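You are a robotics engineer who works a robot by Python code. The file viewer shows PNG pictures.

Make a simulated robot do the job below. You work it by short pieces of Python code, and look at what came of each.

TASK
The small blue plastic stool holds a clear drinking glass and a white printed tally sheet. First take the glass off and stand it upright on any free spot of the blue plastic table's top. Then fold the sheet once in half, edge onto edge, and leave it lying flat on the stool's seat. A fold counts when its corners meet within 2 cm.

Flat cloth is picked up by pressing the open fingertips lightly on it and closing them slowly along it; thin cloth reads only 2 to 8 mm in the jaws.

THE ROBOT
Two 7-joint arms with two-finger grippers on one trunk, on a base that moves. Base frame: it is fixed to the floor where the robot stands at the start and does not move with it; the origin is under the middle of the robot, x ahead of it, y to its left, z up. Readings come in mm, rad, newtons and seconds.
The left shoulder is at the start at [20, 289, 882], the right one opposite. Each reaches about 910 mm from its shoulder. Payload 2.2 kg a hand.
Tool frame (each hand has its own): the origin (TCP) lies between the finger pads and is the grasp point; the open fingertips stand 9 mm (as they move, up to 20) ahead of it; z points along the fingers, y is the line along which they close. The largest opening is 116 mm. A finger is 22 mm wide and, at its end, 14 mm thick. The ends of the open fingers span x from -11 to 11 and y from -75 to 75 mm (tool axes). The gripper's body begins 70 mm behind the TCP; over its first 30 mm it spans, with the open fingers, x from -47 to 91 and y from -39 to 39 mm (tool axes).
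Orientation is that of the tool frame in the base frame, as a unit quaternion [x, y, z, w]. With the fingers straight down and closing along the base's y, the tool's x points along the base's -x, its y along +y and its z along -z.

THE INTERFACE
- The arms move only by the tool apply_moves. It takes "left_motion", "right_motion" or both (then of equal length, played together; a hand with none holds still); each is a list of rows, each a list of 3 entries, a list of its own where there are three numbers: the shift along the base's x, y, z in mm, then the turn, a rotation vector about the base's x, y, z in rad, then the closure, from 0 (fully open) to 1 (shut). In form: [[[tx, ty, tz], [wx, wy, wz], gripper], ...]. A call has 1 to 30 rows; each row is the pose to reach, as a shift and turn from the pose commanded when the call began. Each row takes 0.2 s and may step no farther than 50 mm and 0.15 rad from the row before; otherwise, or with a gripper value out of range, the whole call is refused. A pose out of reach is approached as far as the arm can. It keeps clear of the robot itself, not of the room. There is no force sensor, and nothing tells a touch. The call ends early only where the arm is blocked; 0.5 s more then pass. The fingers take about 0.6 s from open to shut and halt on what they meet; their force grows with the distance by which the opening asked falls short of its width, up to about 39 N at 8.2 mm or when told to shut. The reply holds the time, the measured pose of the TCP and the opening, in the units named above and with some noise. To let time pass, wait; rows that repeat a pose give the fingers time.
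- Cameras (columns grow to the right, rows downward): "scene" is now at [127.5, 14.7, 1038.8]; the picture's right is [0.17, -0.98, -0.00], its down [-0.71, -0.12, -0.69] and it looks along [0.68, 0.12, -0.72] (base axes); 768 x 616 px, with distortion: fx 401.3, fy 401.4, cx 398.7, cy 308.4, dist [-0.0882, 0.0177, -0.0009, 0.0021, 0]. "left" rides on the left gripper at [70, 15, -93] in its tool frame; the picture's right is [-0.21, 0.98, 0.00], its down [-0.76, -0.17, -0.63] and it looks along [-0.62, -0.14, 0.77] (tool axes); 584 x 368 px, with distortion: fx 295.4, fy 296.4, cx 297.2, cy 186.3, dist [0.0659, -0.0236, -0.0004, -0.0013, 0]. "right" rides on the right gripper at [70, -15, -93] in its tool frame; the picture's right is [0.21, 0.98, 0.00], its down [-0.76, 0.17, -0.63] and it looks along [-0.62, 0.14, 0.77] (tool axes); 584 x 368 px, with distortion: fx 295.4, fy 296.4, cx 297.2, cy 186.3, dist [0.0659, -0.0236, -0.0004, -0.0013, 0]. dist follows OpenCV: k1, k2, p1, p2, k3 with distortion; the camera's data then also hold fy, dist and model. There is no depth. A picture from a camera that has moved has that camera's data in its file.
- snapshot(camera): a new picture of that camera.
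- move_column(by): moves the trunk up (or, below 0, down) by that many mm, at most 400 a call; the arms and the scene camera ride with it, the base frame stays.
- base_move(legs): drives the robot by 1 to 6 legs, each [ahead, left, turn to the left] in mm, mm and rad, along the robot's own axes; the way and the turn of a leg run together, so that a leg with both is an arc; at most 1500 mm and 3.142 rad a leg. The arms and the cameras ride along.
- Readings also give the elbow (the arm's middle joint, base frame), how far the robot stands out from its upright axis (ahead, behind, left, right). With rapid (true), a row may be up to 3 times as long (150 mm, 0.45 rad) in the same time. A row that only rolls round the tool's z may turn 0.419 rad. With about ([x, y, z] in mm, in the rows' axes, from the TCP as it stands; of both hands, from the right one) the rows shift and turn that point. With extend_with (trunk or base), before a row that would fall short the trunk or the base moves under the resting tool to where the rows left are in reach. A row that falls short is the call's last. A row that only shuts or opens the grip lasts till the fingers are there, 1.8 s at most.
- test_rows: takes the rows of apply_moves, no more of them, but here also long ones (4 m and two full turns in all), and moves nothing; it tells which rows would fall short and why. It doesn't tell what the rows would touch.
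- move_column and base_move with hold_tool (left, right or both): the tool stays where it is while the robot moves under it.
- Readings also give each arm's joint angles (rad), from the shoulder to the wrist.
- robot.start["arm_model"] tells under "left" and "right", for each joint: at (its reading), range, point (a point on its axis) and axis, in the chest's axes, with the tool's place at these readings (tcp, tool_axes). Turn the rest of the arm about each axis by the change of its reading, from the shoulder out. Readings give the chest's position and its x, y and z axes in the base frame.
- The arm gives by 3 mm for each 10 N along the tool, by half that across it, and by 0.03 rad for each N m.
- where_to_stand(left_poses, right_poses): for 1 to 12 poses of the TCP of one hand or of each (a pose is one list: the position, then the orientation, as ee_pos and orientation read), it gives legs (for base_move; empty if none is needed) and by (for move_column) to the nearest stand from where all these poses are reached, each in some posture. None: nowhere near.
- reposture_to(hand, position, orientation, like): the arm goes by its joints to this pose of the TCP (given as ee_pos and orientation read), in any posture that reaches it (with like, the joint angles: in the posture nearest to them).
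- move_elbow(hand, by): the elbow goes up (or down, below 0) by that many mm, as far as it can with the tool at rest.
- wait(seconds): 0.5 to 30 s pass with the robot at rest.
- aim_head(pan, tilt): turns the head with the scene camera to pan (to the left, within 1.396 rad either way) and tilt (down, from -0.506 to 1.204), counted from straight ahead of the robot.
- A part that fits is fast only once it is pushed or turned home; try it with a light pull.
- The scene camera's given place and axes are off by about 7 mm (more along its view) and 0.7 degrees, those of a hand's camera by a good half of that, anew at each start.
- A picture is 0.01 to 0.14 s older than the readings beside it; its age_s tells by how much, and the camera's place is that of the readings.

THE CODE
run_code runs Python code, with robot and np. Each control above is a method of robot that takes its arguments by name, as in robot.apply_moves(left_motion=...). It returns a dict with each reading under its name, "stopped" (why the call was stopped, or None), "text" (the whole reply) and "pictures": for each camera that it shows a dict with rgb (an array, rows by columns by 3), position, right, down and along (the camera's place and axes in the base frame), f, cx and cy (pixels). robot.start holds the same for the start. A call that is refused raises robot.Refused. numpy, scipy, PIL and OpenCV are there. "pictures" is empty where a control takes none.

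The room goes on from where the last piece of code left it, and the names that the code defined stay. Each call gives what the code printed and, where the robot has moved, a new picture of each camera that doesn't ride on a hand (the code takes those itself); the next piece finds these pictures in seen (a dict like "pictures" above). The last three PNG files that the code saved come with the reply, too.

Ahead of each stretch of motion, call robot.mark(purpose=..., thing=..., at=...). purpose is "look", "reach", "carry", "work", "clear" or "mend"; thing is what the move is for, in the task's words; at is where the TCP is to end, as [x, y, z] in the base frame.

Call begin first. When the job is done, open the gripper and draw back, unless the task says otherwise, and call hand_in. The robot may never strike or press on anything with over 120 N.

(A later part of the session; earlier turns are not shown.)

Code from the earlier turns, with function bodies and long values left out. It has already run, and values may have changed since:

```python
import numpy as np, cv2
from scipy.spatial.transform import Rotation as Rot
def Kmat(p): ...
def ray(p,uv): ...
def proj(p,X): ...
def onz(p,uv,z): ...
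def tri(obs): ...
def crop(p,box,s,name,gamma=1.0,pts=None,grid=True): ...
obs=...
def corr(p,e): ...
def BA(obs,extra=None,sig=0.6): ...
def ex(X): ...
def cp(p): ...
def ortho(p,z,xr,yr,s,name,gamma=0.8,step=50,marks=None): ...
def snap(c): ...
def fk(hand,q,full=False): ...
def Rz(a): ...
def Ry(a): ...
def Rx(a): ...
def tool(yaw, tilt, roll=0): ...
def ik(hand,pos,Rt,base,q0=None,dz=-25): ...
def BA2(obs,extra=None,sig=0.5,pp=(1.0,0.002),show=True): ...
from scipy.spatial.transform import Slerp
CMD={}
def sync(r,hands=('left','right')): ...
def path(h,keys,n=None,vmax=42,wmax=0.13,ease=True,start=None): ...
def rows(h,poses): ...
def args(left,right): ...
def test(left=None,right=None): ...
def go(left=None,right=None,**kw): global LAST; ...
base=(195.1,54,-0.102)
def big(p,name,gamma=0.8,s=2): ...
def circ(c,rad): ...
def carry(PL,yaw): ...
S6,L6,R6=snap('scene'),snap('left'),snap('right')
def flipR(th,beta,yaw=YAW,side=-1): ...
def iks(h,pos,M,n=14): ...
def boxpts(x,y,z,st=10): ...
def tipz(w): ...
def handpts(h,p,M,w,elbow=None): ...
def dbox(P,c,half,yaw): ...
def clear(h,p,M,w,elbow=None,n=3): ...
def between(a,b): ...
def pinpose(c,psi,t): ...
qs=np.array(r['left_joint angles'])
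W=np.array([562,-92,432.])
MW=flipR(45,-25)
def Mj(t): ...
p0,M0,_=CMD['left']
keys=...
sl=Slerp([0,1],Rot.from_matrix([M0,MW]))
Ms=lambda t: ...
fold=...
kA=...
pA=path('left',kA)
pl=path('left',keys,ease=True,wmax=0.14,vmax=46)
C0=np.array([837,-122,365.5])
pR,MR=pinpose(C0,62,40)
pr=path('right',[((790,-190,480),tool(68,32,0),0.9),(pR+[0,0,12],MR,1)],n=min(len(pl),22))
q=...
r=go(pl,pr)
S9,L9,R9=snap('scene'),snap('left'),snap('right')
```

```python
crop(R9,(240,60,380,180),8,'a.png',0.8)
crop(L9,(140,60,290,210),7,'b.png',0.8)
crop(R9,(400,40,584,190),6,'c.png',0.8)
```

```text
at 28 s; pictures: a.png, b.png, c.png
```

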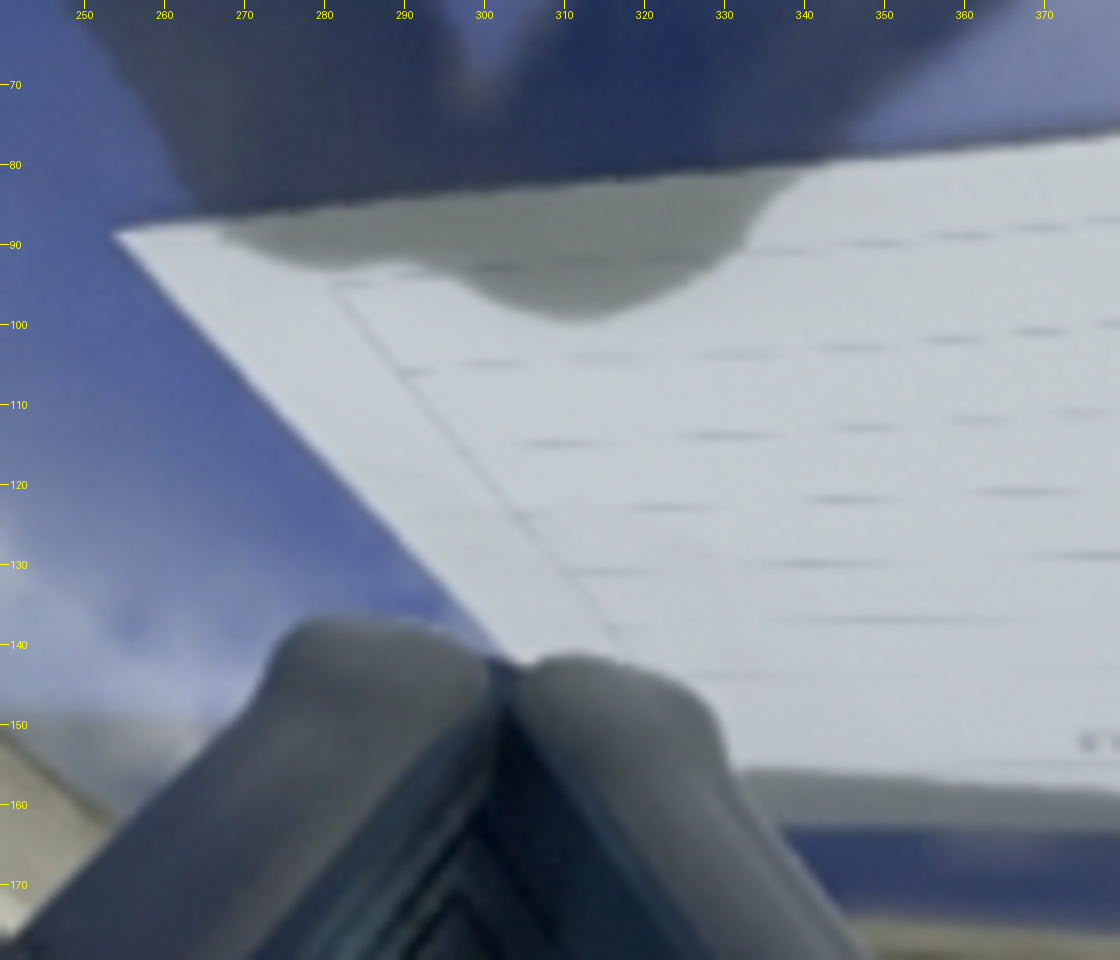

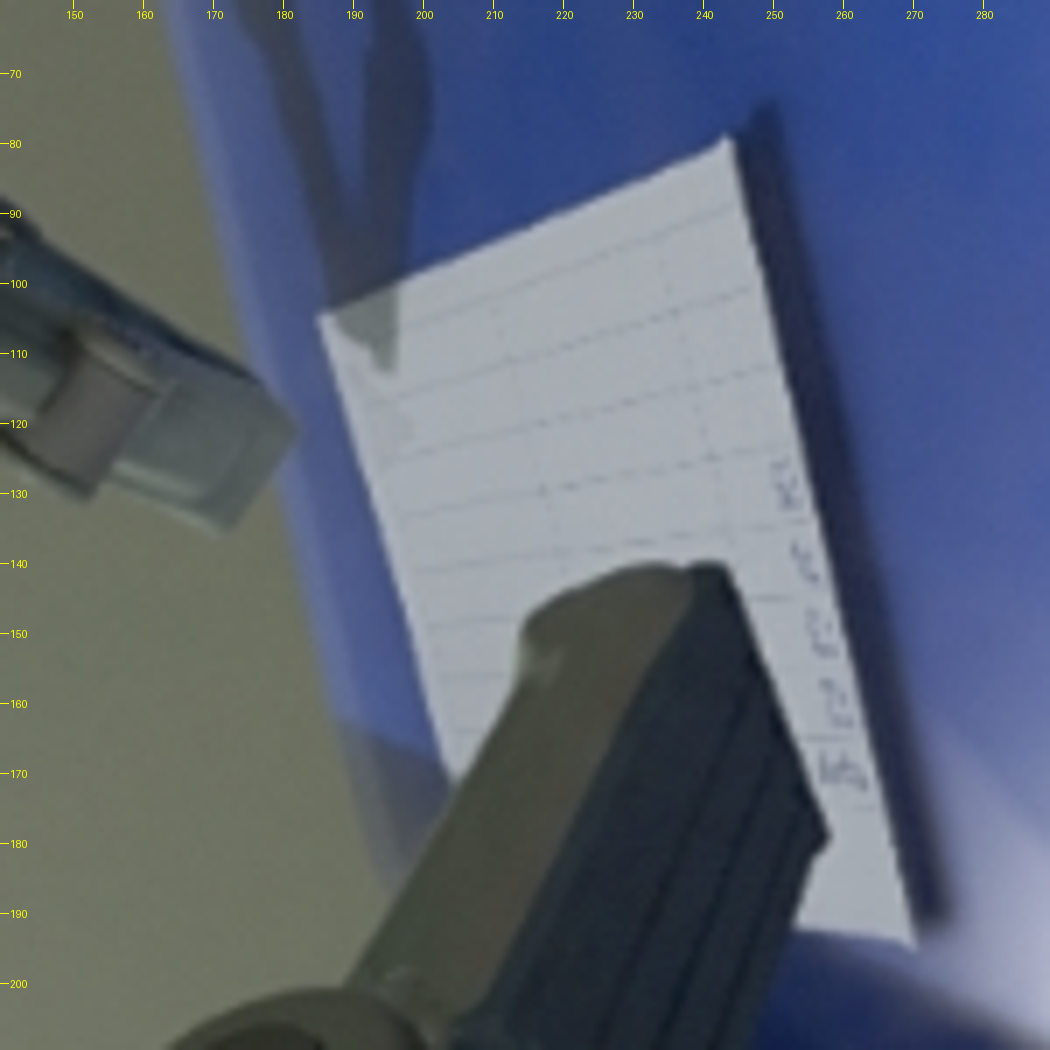

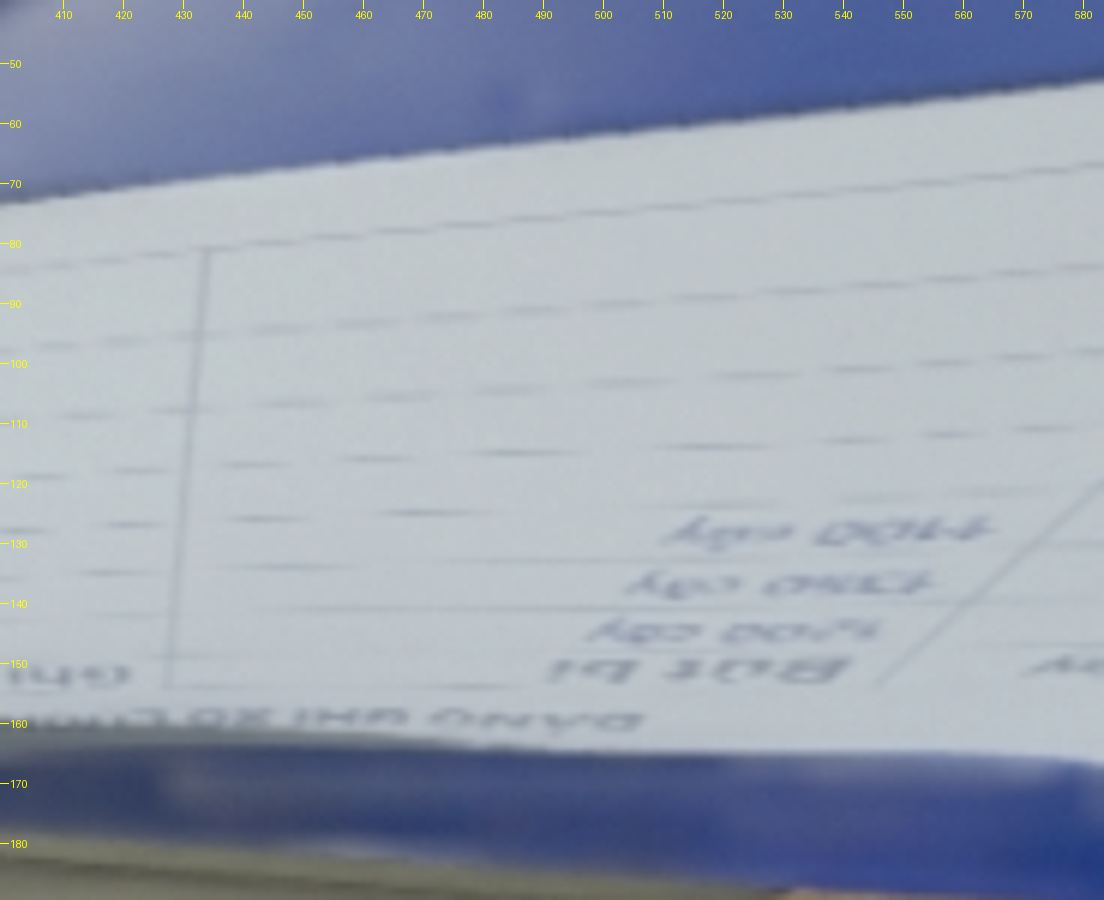

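```python
obs['FR']+=[(R9,(253.2,88.7)),(L9,(184.6,104.6))];obs['NR']+=[(L9,(243.6,78.7))];obs['NL']+=[(L9,(270.3,195))]
obs['tipR']=[(R9,(302.5,141.8)),(L9,(182,121.3))]
obs['mR']=[(R9,(434,80.8)),(R6,(158.8,94.7))]
obs['mL']=[(R9,(427.7,154)),(R6,(162.3,147))]
obs['cR']=[(R9,(280.8,95.3)),(R6,(106.3,83))]
def ex2(X): return ex(X)+[(X['FL'][2]-X[k][2])/.5 for k in('mR','mL','cR')]
E,X,Q=BA2(obs,ex2)
MRm=Rot.from_quat(r['right_orientation']).as_matrix()
print('tip in tool',MRm.T@(X['tipR']-r['right_ee_pos']))
o,d=ray(Q[id(R9)],(302.5,141.8));o=MRm.T@(o-r['right_ee_pos']);d=MRm.T@d
for x in(8,10,11): print(o+d*(x-o[0])/d[0])
```

```text
scene [-1.4  0.4  9.8] [0.03, -0.56, 0.24]
left [-1.4  0.9 -2.7] [-0.17, 0.04, -0.51]
right [-0.8 -0.4 -3.6] [0.44, 0.26, 0.11]
NL [692.6 -43.6 366.8] sd [1.  0.9 1.5] [0.2, 0.4, 0.8, 0.2, 0.4, 0.1, 0.6, 0.5]
NR [ 699.  -147.2  366.9] sd [1.  0.9 1.5] [0.1, 0.2, 0.1, 0.4, 0.5, 0.3, 0.1, 0.6]
FL [849.6 -33.4 361.9] sd [1.3 1.  1.5] [0.2, 0.2, 0.1, 0.1, 0.1, 0.2]
FR [ 856.4 -137.5  362.3] sd [1.2 0.9 1.5] [0.1, 0.2, 0.0, 0.5, 0.2, 0.2, 0.3]
rim [ 796.2 -185.8  451.4] sd [1.2 0.9 1.6] [0.4, 0.4, 0.6, 0.5, 0.5, 0.3]
tare [602.2 109.8 480.5] sd [1.1 1.2 1.3] [0.1, 0.1, 0.1, 0.0]
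zero [537.9 115.2 479.9] sd [1.2 1.4 1.6] [0.1, 0.0, 0.0]
b1nl [682.7 169.3 521.2] sd [1.1 1.3 1.3] [0.2, 0.2, 0.3, 0.1]
b1nr [678.5  81.1 522. ] sd [1.  1.1 1.4] [0.4, 0.4, 0.1, 0.5]
b1fr [845.4  76.3 521.5] sd [1.5 1.2 1.6] [0.3, 0.3, 0.4]
b1nl0 [683.2 170.  462. ] sd [1.2 1.4 1.4] [0.2, 0.1, 0.0]
b1nr0 [679.3  80.1 461.8] sd [1.1 1.2 1.5] [0.6, 0.2, 0.2]
b2nl [725.2 306.6 523.1] sd [1.5 1.7 1.5] [0.1, 0.2, 0.1]
b2nr [707.2 220.4 522.7] sd [1.2 1.4 1.5] [0.7, 0.2, 0.2, 0.1]
b2fl [885.  274.6 523.9] sd [1.6 1.6 1.5] [0.4, 0.5, 0.9, 0.9]
b2nl0 [726.6 308.  462.1] sd [1.9 1.8 1.7] [0.3, 0.2]
b2nr0 [709.6 222.5 462. ] sd [1.8 1.6 1.8] [0.4, 0.3]
tipR [ 837.7 -118.6  378.4] sd [1.1 1.1 1.4] [0.2, 0.5]
mR [ 785.9 -134.7  361.7] sd [1.  1.1 1.5] [0.1, 0.2]
mL [781.  -56.4 361.6] sd [1.1 1.4 1.5] [0.3, 0.3]
cR [ 846.  -131.1  362.1] sd [1.2 1.2 1.5] [0.2, 0.3]
tip in tool [ 7.5 -0.3 20.7]
[ 8.  -0.4 19.6]
[10. -1. 16.]
[11.  -1.2 14.2]
at 28 s; pictures: none, as the robot has not moved
```

```python
robot.mark(purpose='reach',thing='white printed tally sheet',at=[841,-133,383])
p=CMD['right'][0]+[6.5,-7.5,-13.5]
r=go(right=path('right',[(p,MR,1)],n=3))
R10,L10=snap('right'),snap('left')
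crop(R10,(220,80,400,200),6,'a.png',0.8);crop(L10,(140,60,290,210),7,'b.png',0.8)
```

```text
t 28.8 stopped None trunk [-25.0, 465.0]
left [561.9, -94.4, 431.9] err [-0.1 -2.4 -0.1] rot err deg [ 0.5  0.5 -0.2] open 45.0 q [0.766, 0.079, 1.386, 1.691, -0.131, 1.312, 0.302] elbow [489.6, 311.2, 612.3]
right [840.0, -132.0, 385.8] err [-1.4  1.4 -0.6] rot err deg [0.4 0.1 0. ] open 0.0 q [1.196, 0.192, 1.037, 0.623, -0.347, -0.576, -1.47] elbow [509.2, -309.3, 733.6]
["right joints allow a turn about the tool's z of: [4.887, -1.745]"]
at 29 s; pictures: scene, a.png, b.png
```

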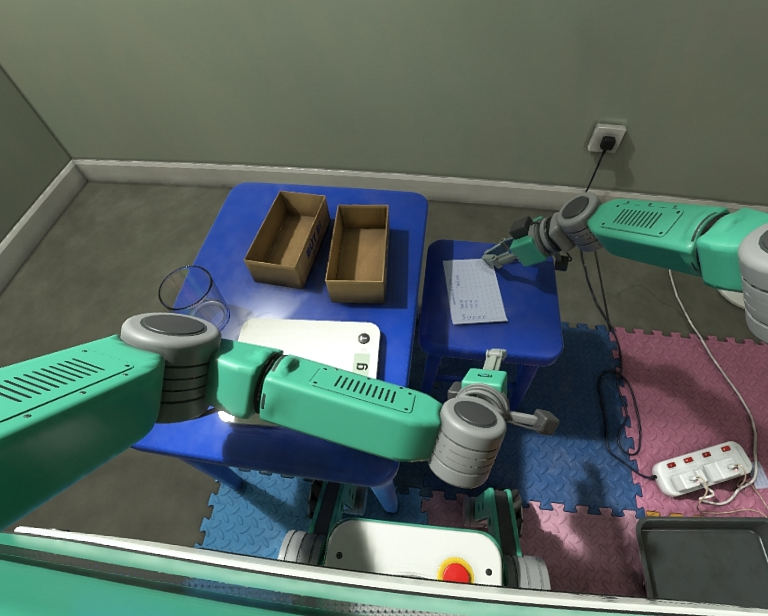

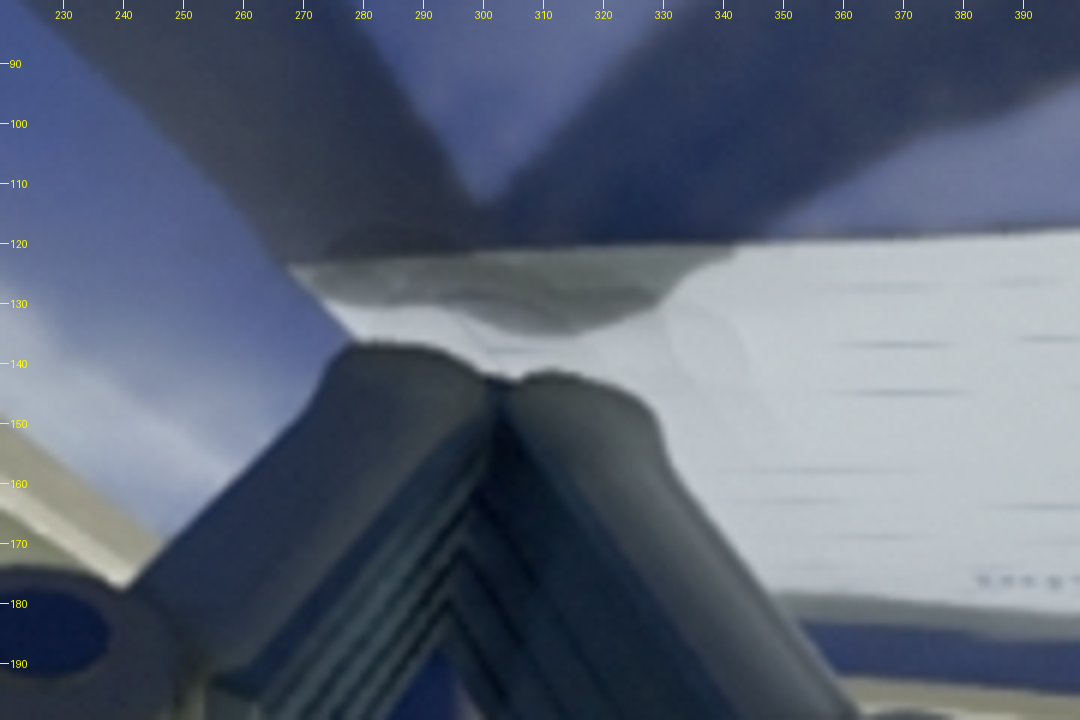

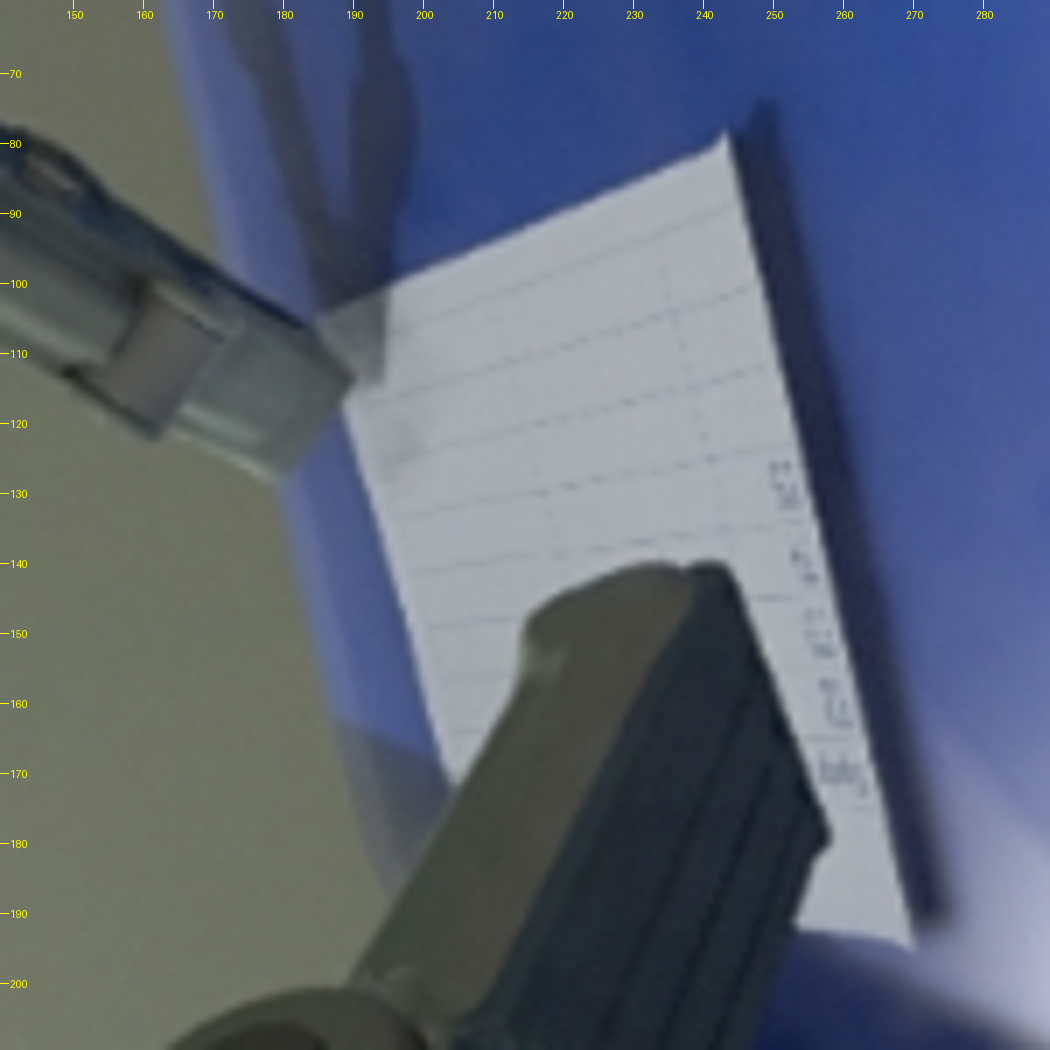

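```python
robot.mark(purpose='work',thing='white printed tally sheet',at=[757,-186,383])
p=CMD['right'][0]+[0,0,-3.7]
r=go(right=[(p,MR,1)])
R11,L11=snap('right'),snap('left')
crop(R11,(220,80,400,200),6,'a.png',0.8);crop(L11,(140,60,290,210),7,'b.png',0.8)
```

```text
t 29.3 stopped None trunk [-25.0, 465.0]
left [561.9, -94.4, 431.9] err [-0.1 -2.4 -0.1] rot err deg [ 0.5  0.5 -0.2] open 45.0 q [0.766, 0.079, 1.386, 1.691, -0.131, 1.312, 0.302] elbow [489.6, 311.2, 612.3]
right [841.3, -133.0, 382.7] err [-0.1  0.4  0. ] rot err deg [0.3 0.1 0.1] open 0.0 q [1.185, 0.183, 1.042, 0.599, -0.344, -0.585, -1.48] elbow [506.0, -308.2, 727.2]
["right joints allow a turn about the tool's z of: [4.887, -1.745]"]
at 29 s; pictures: scene, a.png, b.png
```

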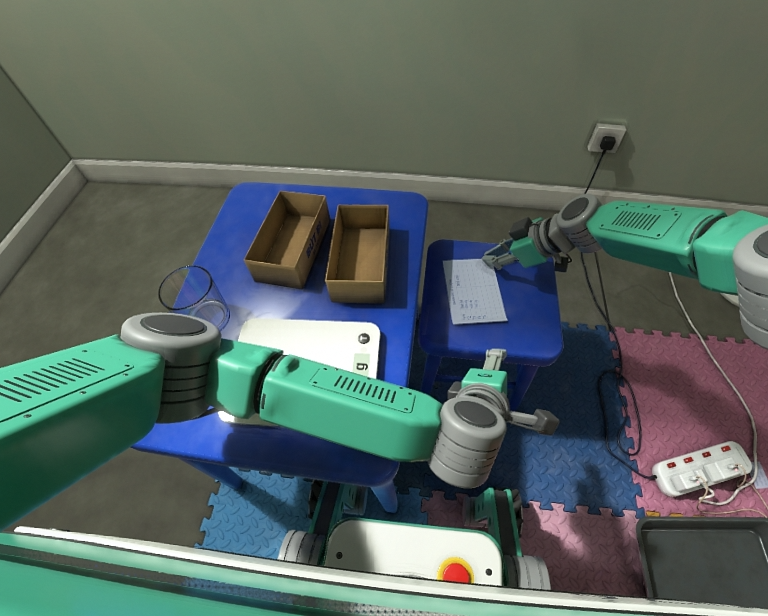

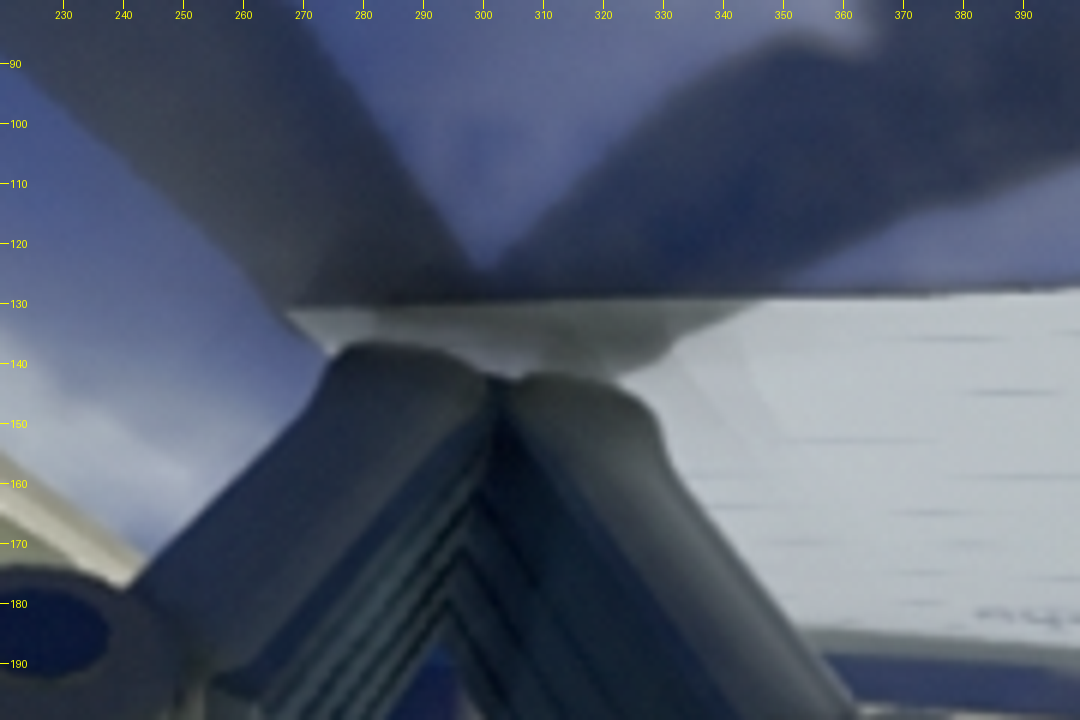

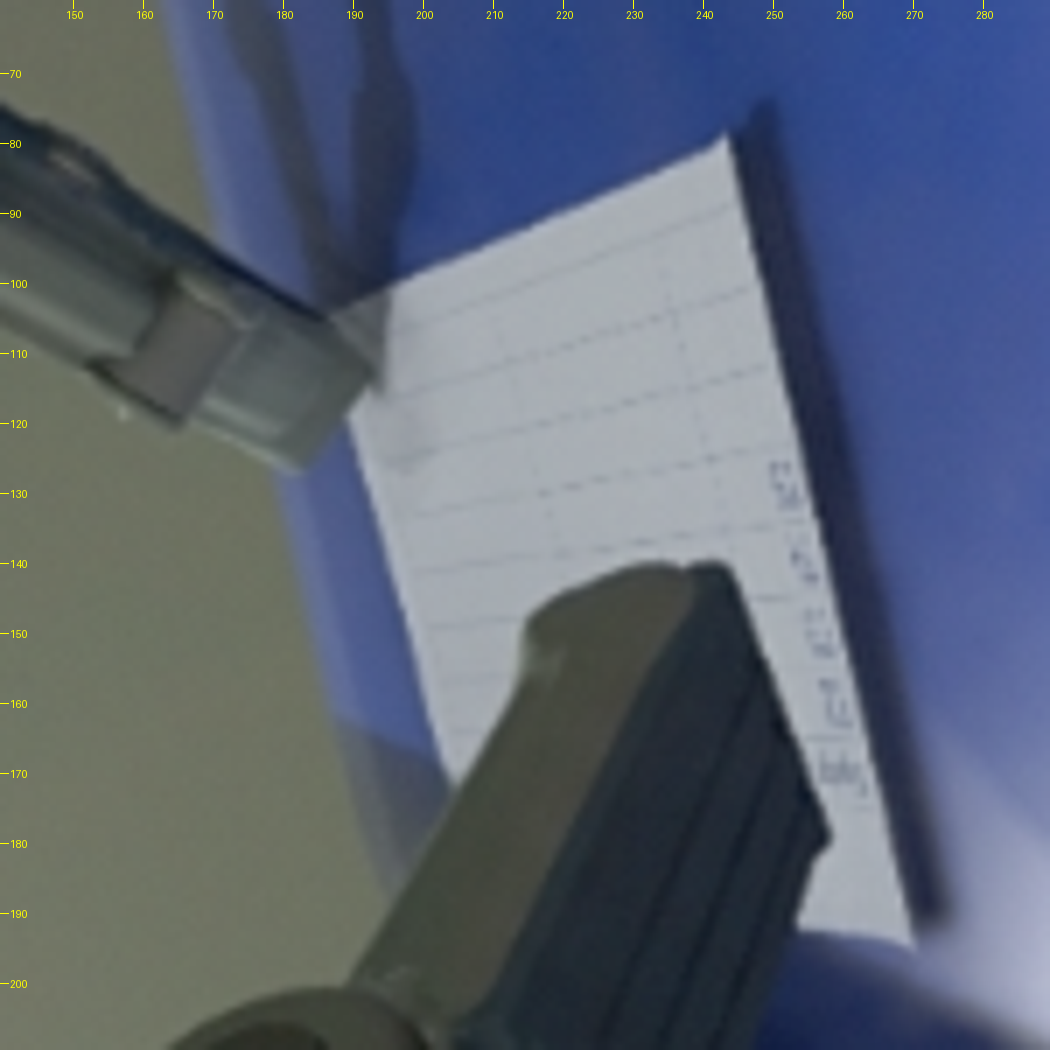

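```python
D0=CMD['right'][0]+[0,0,-0.7];DD=np.array([-85,-54,0.])
r=go(right=[(D0+DD*s,MR,1) for s in(0.03,0.1,0.19,0.28)])
R12,L12,S12=snap('right'),snap('left'),snap('scene')
crop(R12,(220,80,584,220),3,'a.png',0.8);crop(L12,(140,30,320,210),6,'b.png',0.8);crop(S12,(400,200,620,400),5,'c.png',0.8)
```

```text
t 30.4 stopped None trunk [-25.0, 465.0]
left [561.8, -94.6, 432.0] err [-0.2 -2.6 -0. ] rot err deg [ 0.3  0.4 -0.2] open 45.0 q [0.766, 0.079, 1.386, 1.691, -0.131, 1.312, 0.302] elbow [489.6, 311.2, 612.3]
right [816.6, -147.3, 382.5] err [-1.   1.2  0.5] rot err deg [ 0.3  0.  -0. ] open 0.0 q [1.225, 0.293, 1.014, 0.813, -0.358, -0.48, -1.466] elbow [502.3, -347.7, 746.8]
["right joints allow a turn about the tool's z of: [5.061, -1.745]"]
at 30 s; pictures: scene, a.png, b.png, c.png
```

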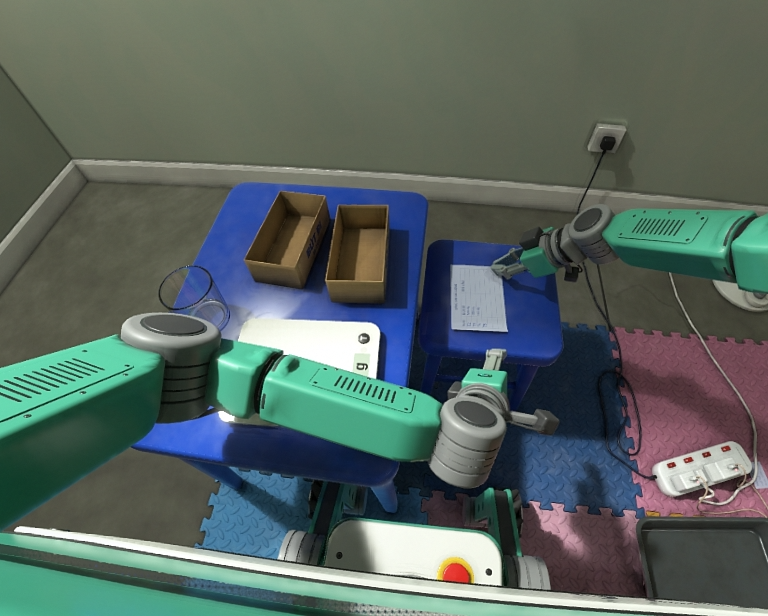

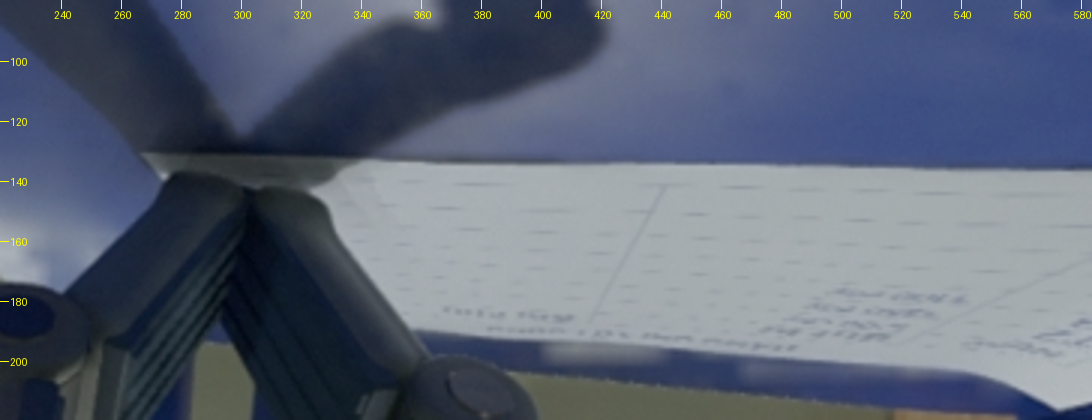

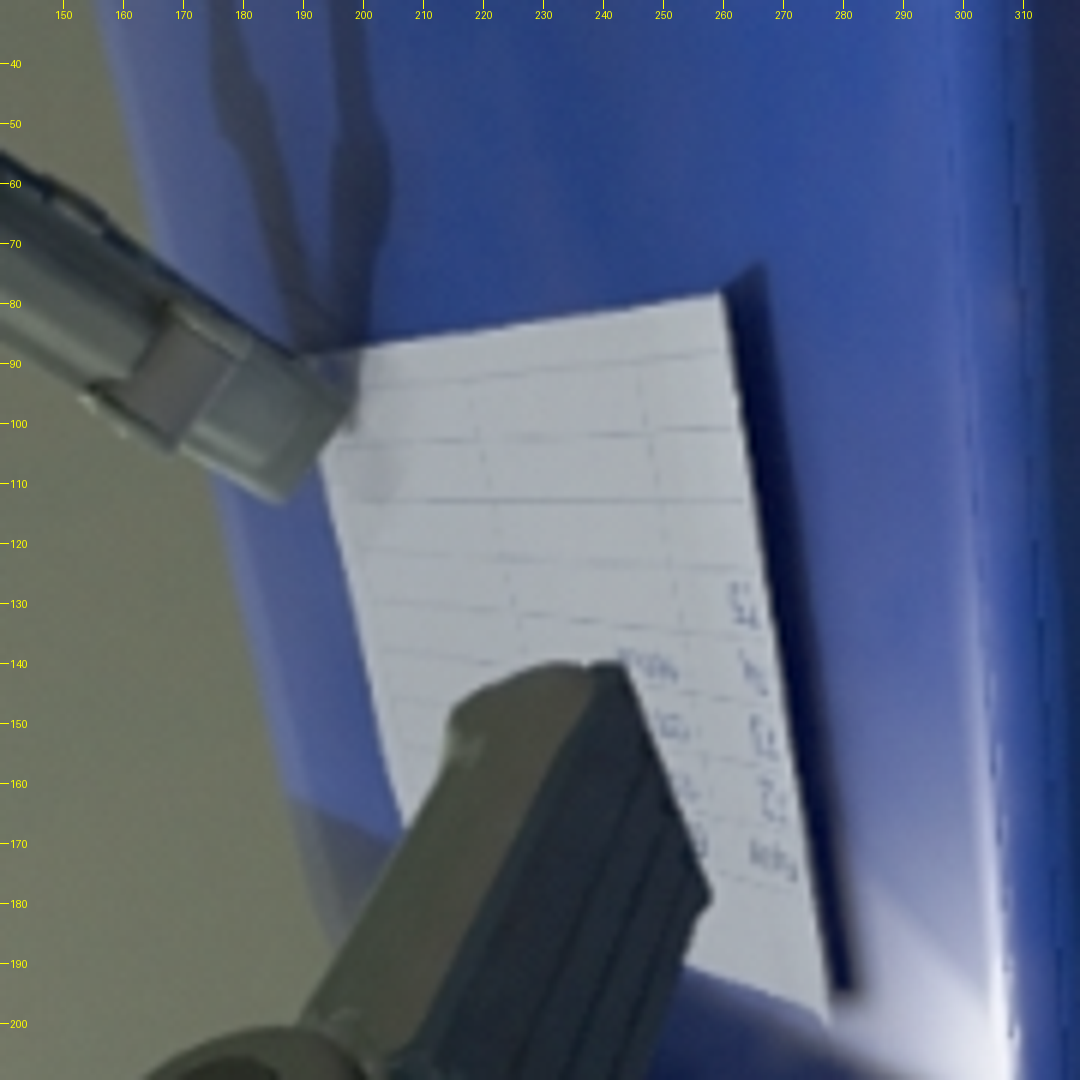

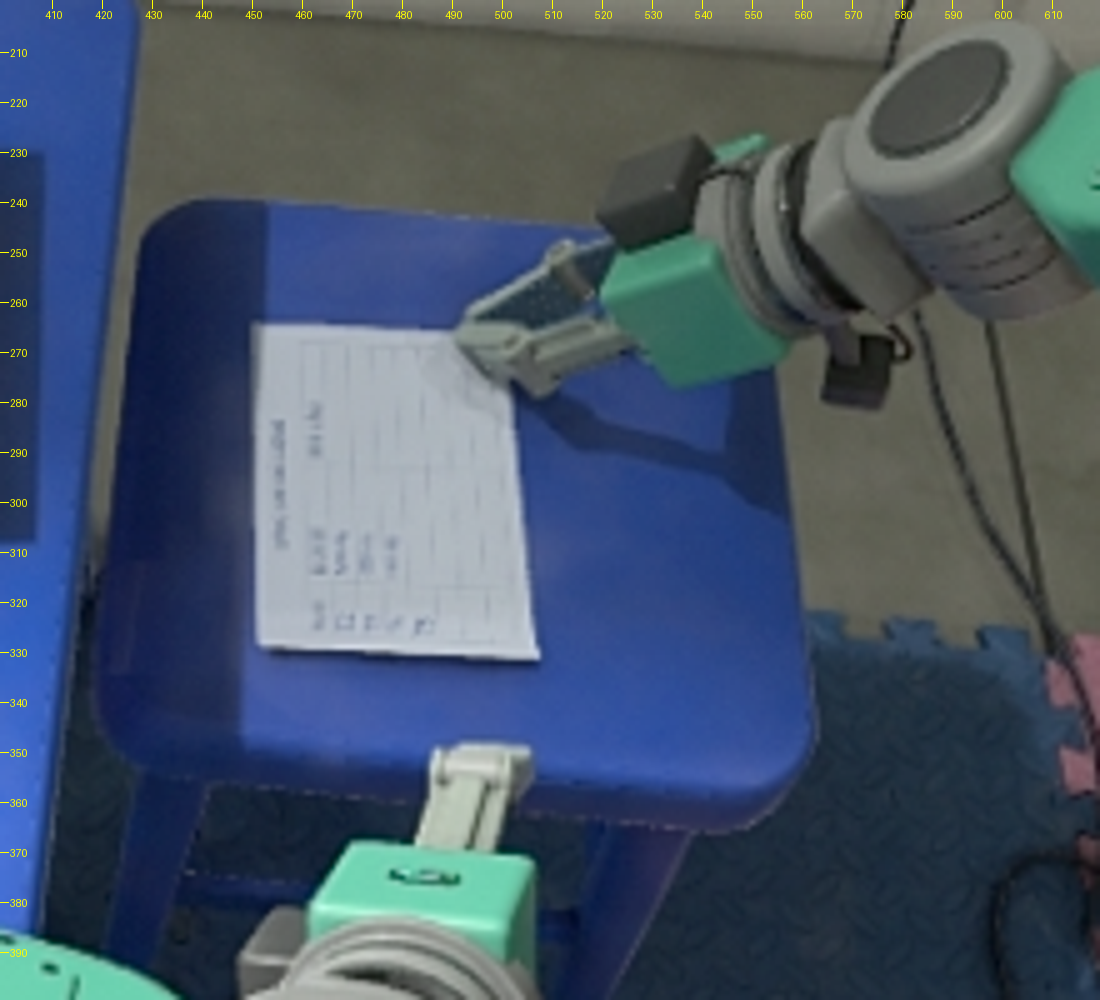

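```python
ZS=362.0
def qp(p,ref):  # picture p corrected like the fitted picture ref (same camera)
    return cp(p)
def sheet_from_scene(Sx,uvs,z):
    return [onz(cp(Sx),uv,zz) for uv,zz in zip(uvs,z)]
now=sheet_from_scene(S12,[(451.3,329),(507.7,331.7),(449.8,264.2)],[366.8,366.8,362])
old=sheet_from_scene(S9,[(452.5,324.2),(507.6,320.7),(442.3,260.3)],[366.8,366.8,362])
for c in(old,now):
    print(c,np.degrees(np.arctan2(*(c[2]-c[0])[[1,0]])),np.degrees(np.arctan2(*(c[0]-c[1])[[1,0]]))-90)
crop(R12,(255,115,355,165),12,'a.png',0.6);crop(R11,(255,115,355,165),12,'b.png',0.6)
```

```text
[array([691.7, -43.7, 366.8]), array([ 698.3, -148.1,  366.8]), array([849.3, -34.4, 362. ])] 3.3603898104850494 3.614171628450322
[array([681.4, -40.7, 366.8]), array([ 674.6, -144.8,  366.8]), array([838.8, -49.4, 362. ])] -3.1457899000649587 -3.7386092889299505
at 30 s; pictures: a.png, b.png
```

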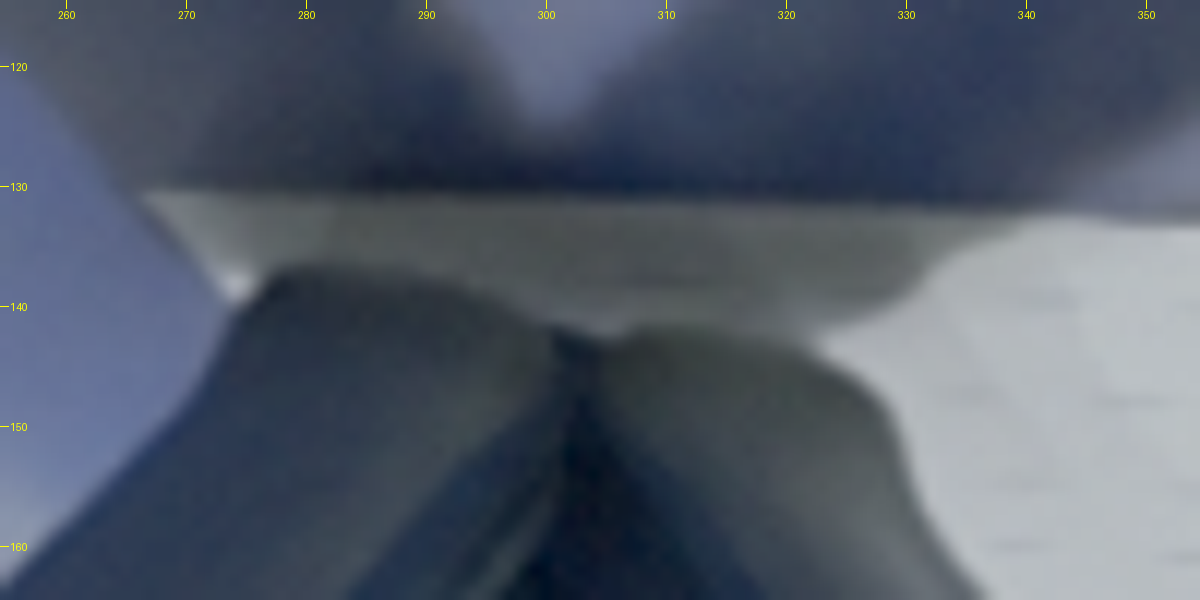

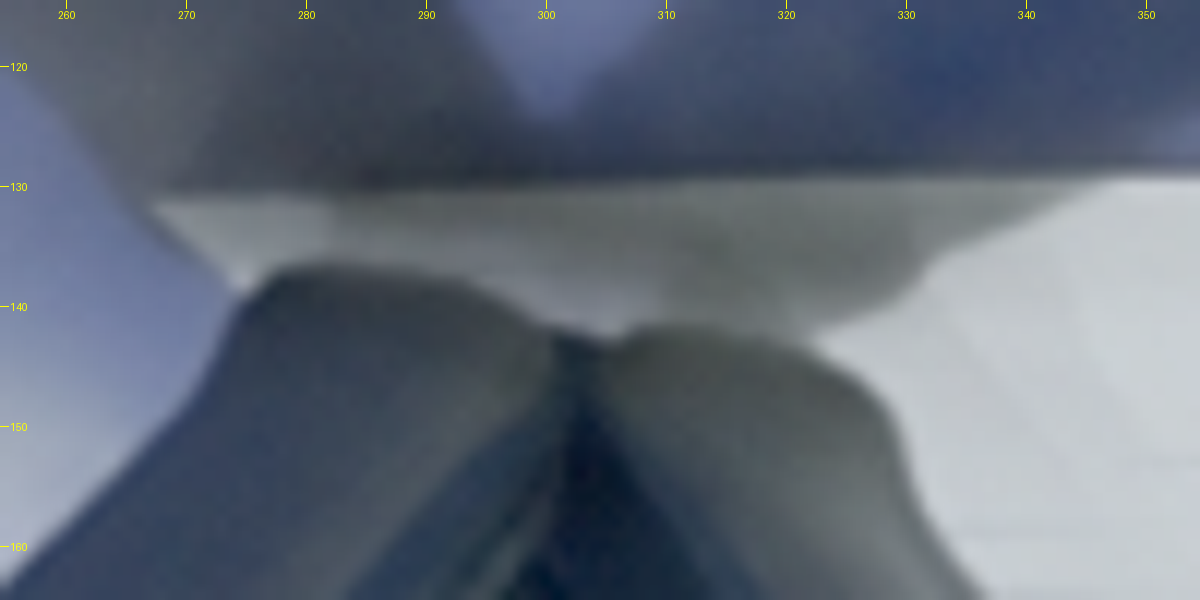

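```python
D1=D0+[0,0,-1.1]
r=go(right=[(D1+DD*s,MR,1) for s in(0.285,0.34,0.43,0.52,0.58)])
R13,L13,S13=snap('right'),snap('left'),snap('scene')
crop(R13,(220,80,584,220),3,'a.png',0.8);crop(L13,(140,30,340,230),5,'b.png',0.8);crop(S13,(430,230,570,370),8,'c.png',0.8)
```

```text
t 31.8 stopped None trunk [-25.0, 465.0]
left [561.8, -94.4, 432.0] err [-0.2 -2.4 -0. ] rot err deg [ 0.3  0.4 -0.2] open 45.0 q [0.766, 0.08, 1.386, 1.689, -0.131, 1.311, 0.302] elbow [489.6, 311.2, 612.3]
right [794.6, -163.8, 382.0] err [2.5 0.9 1.1] rot err deg [ 0.5 -0.2  0. ] open 0.0 q [1.248, 0.382, 1.0, 0.963, -0.368, -0.412, -1.473] elbow [495.3, -380.7, 759.5]
["right joints allow a turn about the tool's z of: [5.236, -1.92]"]
at 32 s; pictures: scene, a.png, b.png, c.png
```

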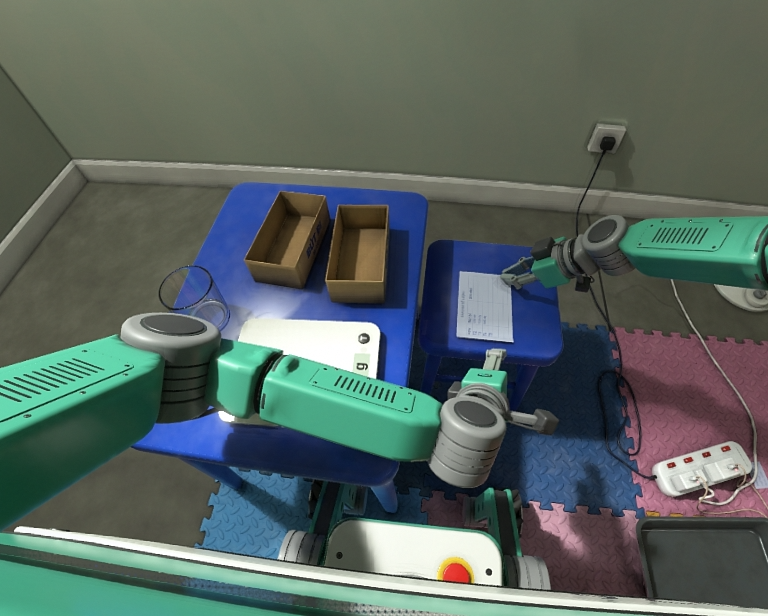

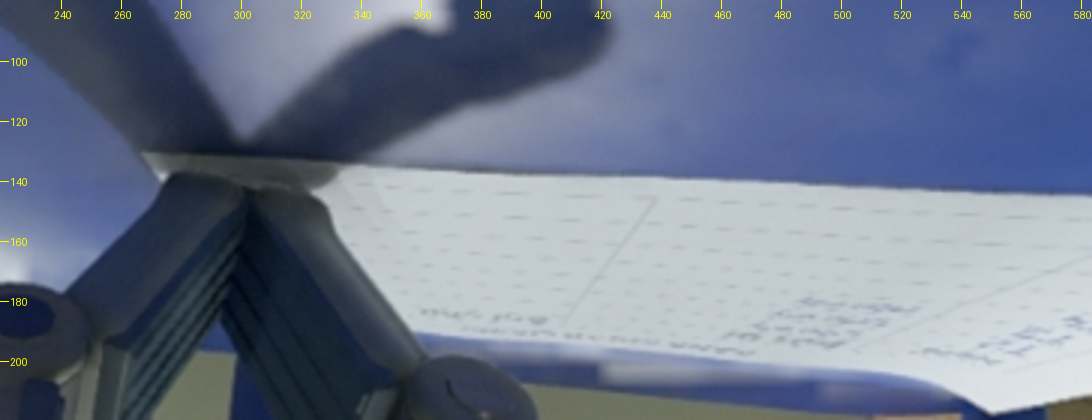

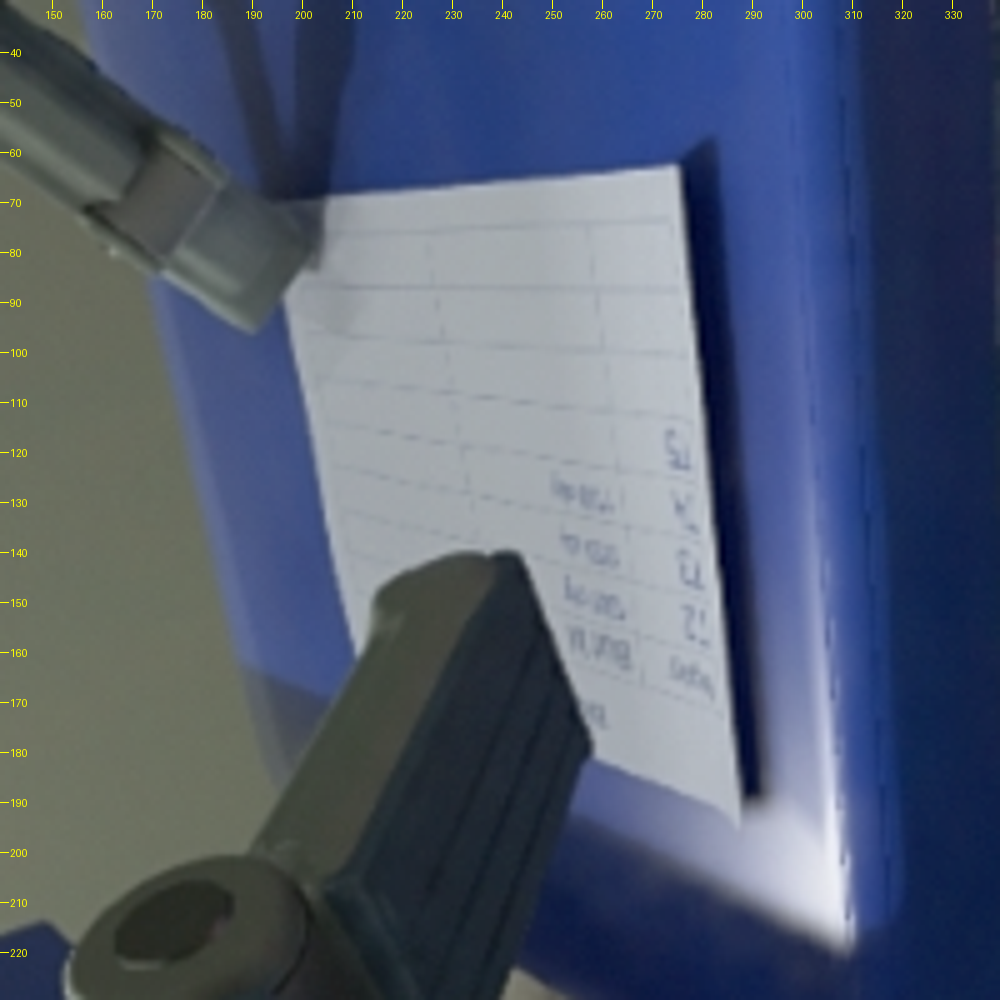

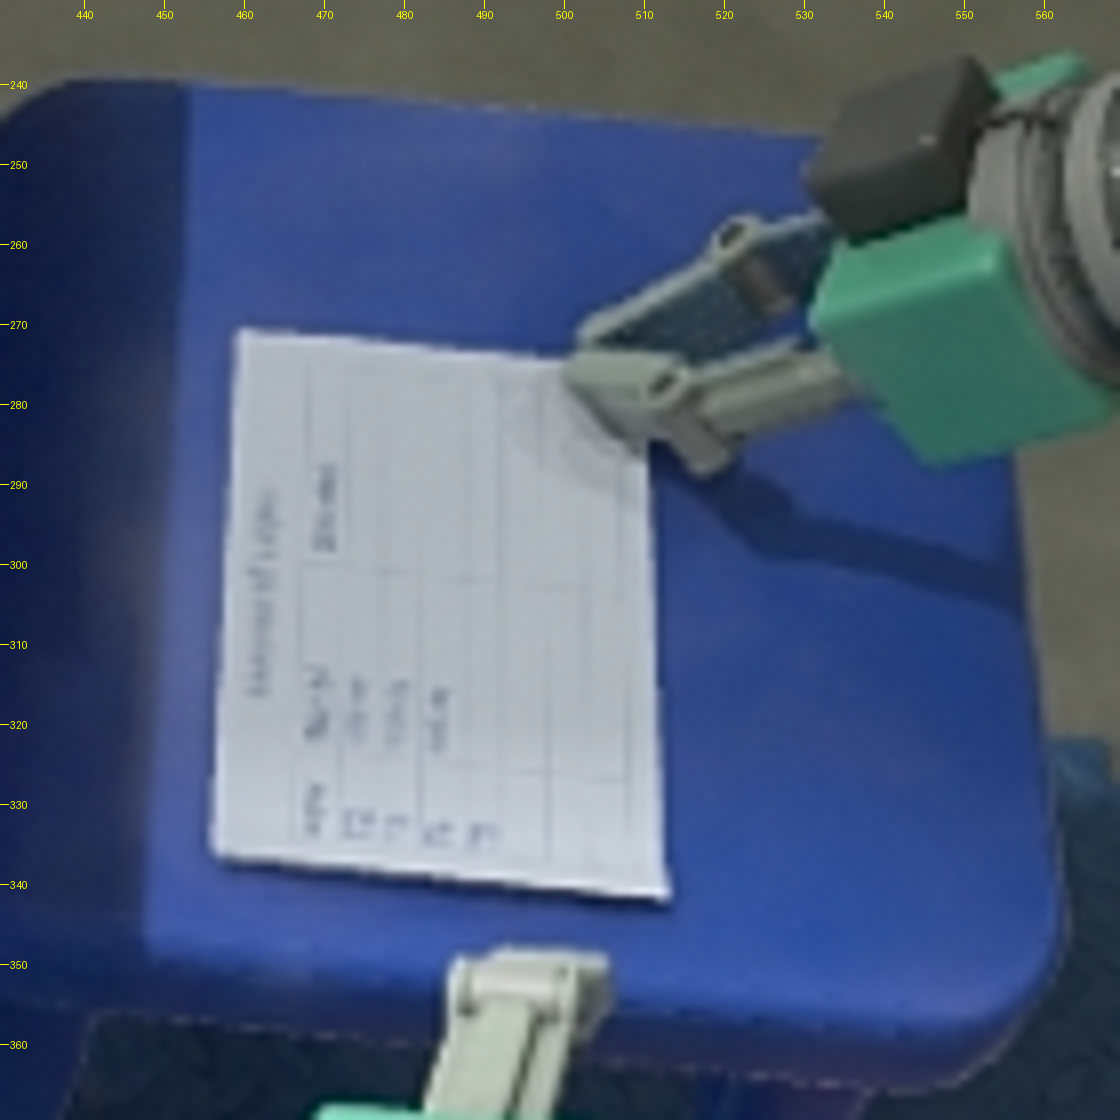

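```python
TIP=np.array([9,0,19.])
c0=CMD['right'][0]+MR@TIP
print(c0)
seq=[]
for s in(0.06,0.2,0.38,0.56,0.74,0.9,1):
    M=tool(62+14*s,40,0);c=c0+np.array([-43,-37,-0.1])*s;seq.append((c-M@TIP,M,1))
test(right=seq)
r=go(right=seq)
R14,L14,S14=snap('right'),snap('left'),snap('scene')
big(R14,'a.png');big(L14,'b.png');crop(S14,(430,240,590,400),7,'c.png',0.8)
```

```text
[ 794.6 -160.   360.6]
every row is in reach
t 33.8 stopped None trunk [-25.0, 465.0]
left [561.8, -94.4, 432.1] err [-0.2 -2.4  0.1] rot err deg [ 0.3  0.4 -0.2] open 45.0 q [0.766, 0.08, 1.386, 1.691, -0.131, 1.311, 0.302] elbow [489.6, 311.2, 612.3]
right [750.1, -200.8, 382.2] err [-0.2  1.4  1.4] rot err deg [0.2 0.  0.1] open 0.0 q [1.236, 0.483, 1.042, 0.998, -0.417, -0.611, -1.693] elbow [476.0, -413.9, 756.2]
["right joints allow a turn about the tool's z of: [5.411, -1.571]"]
at 34 s; pictures: scene, a.png, b.png, c.png
```

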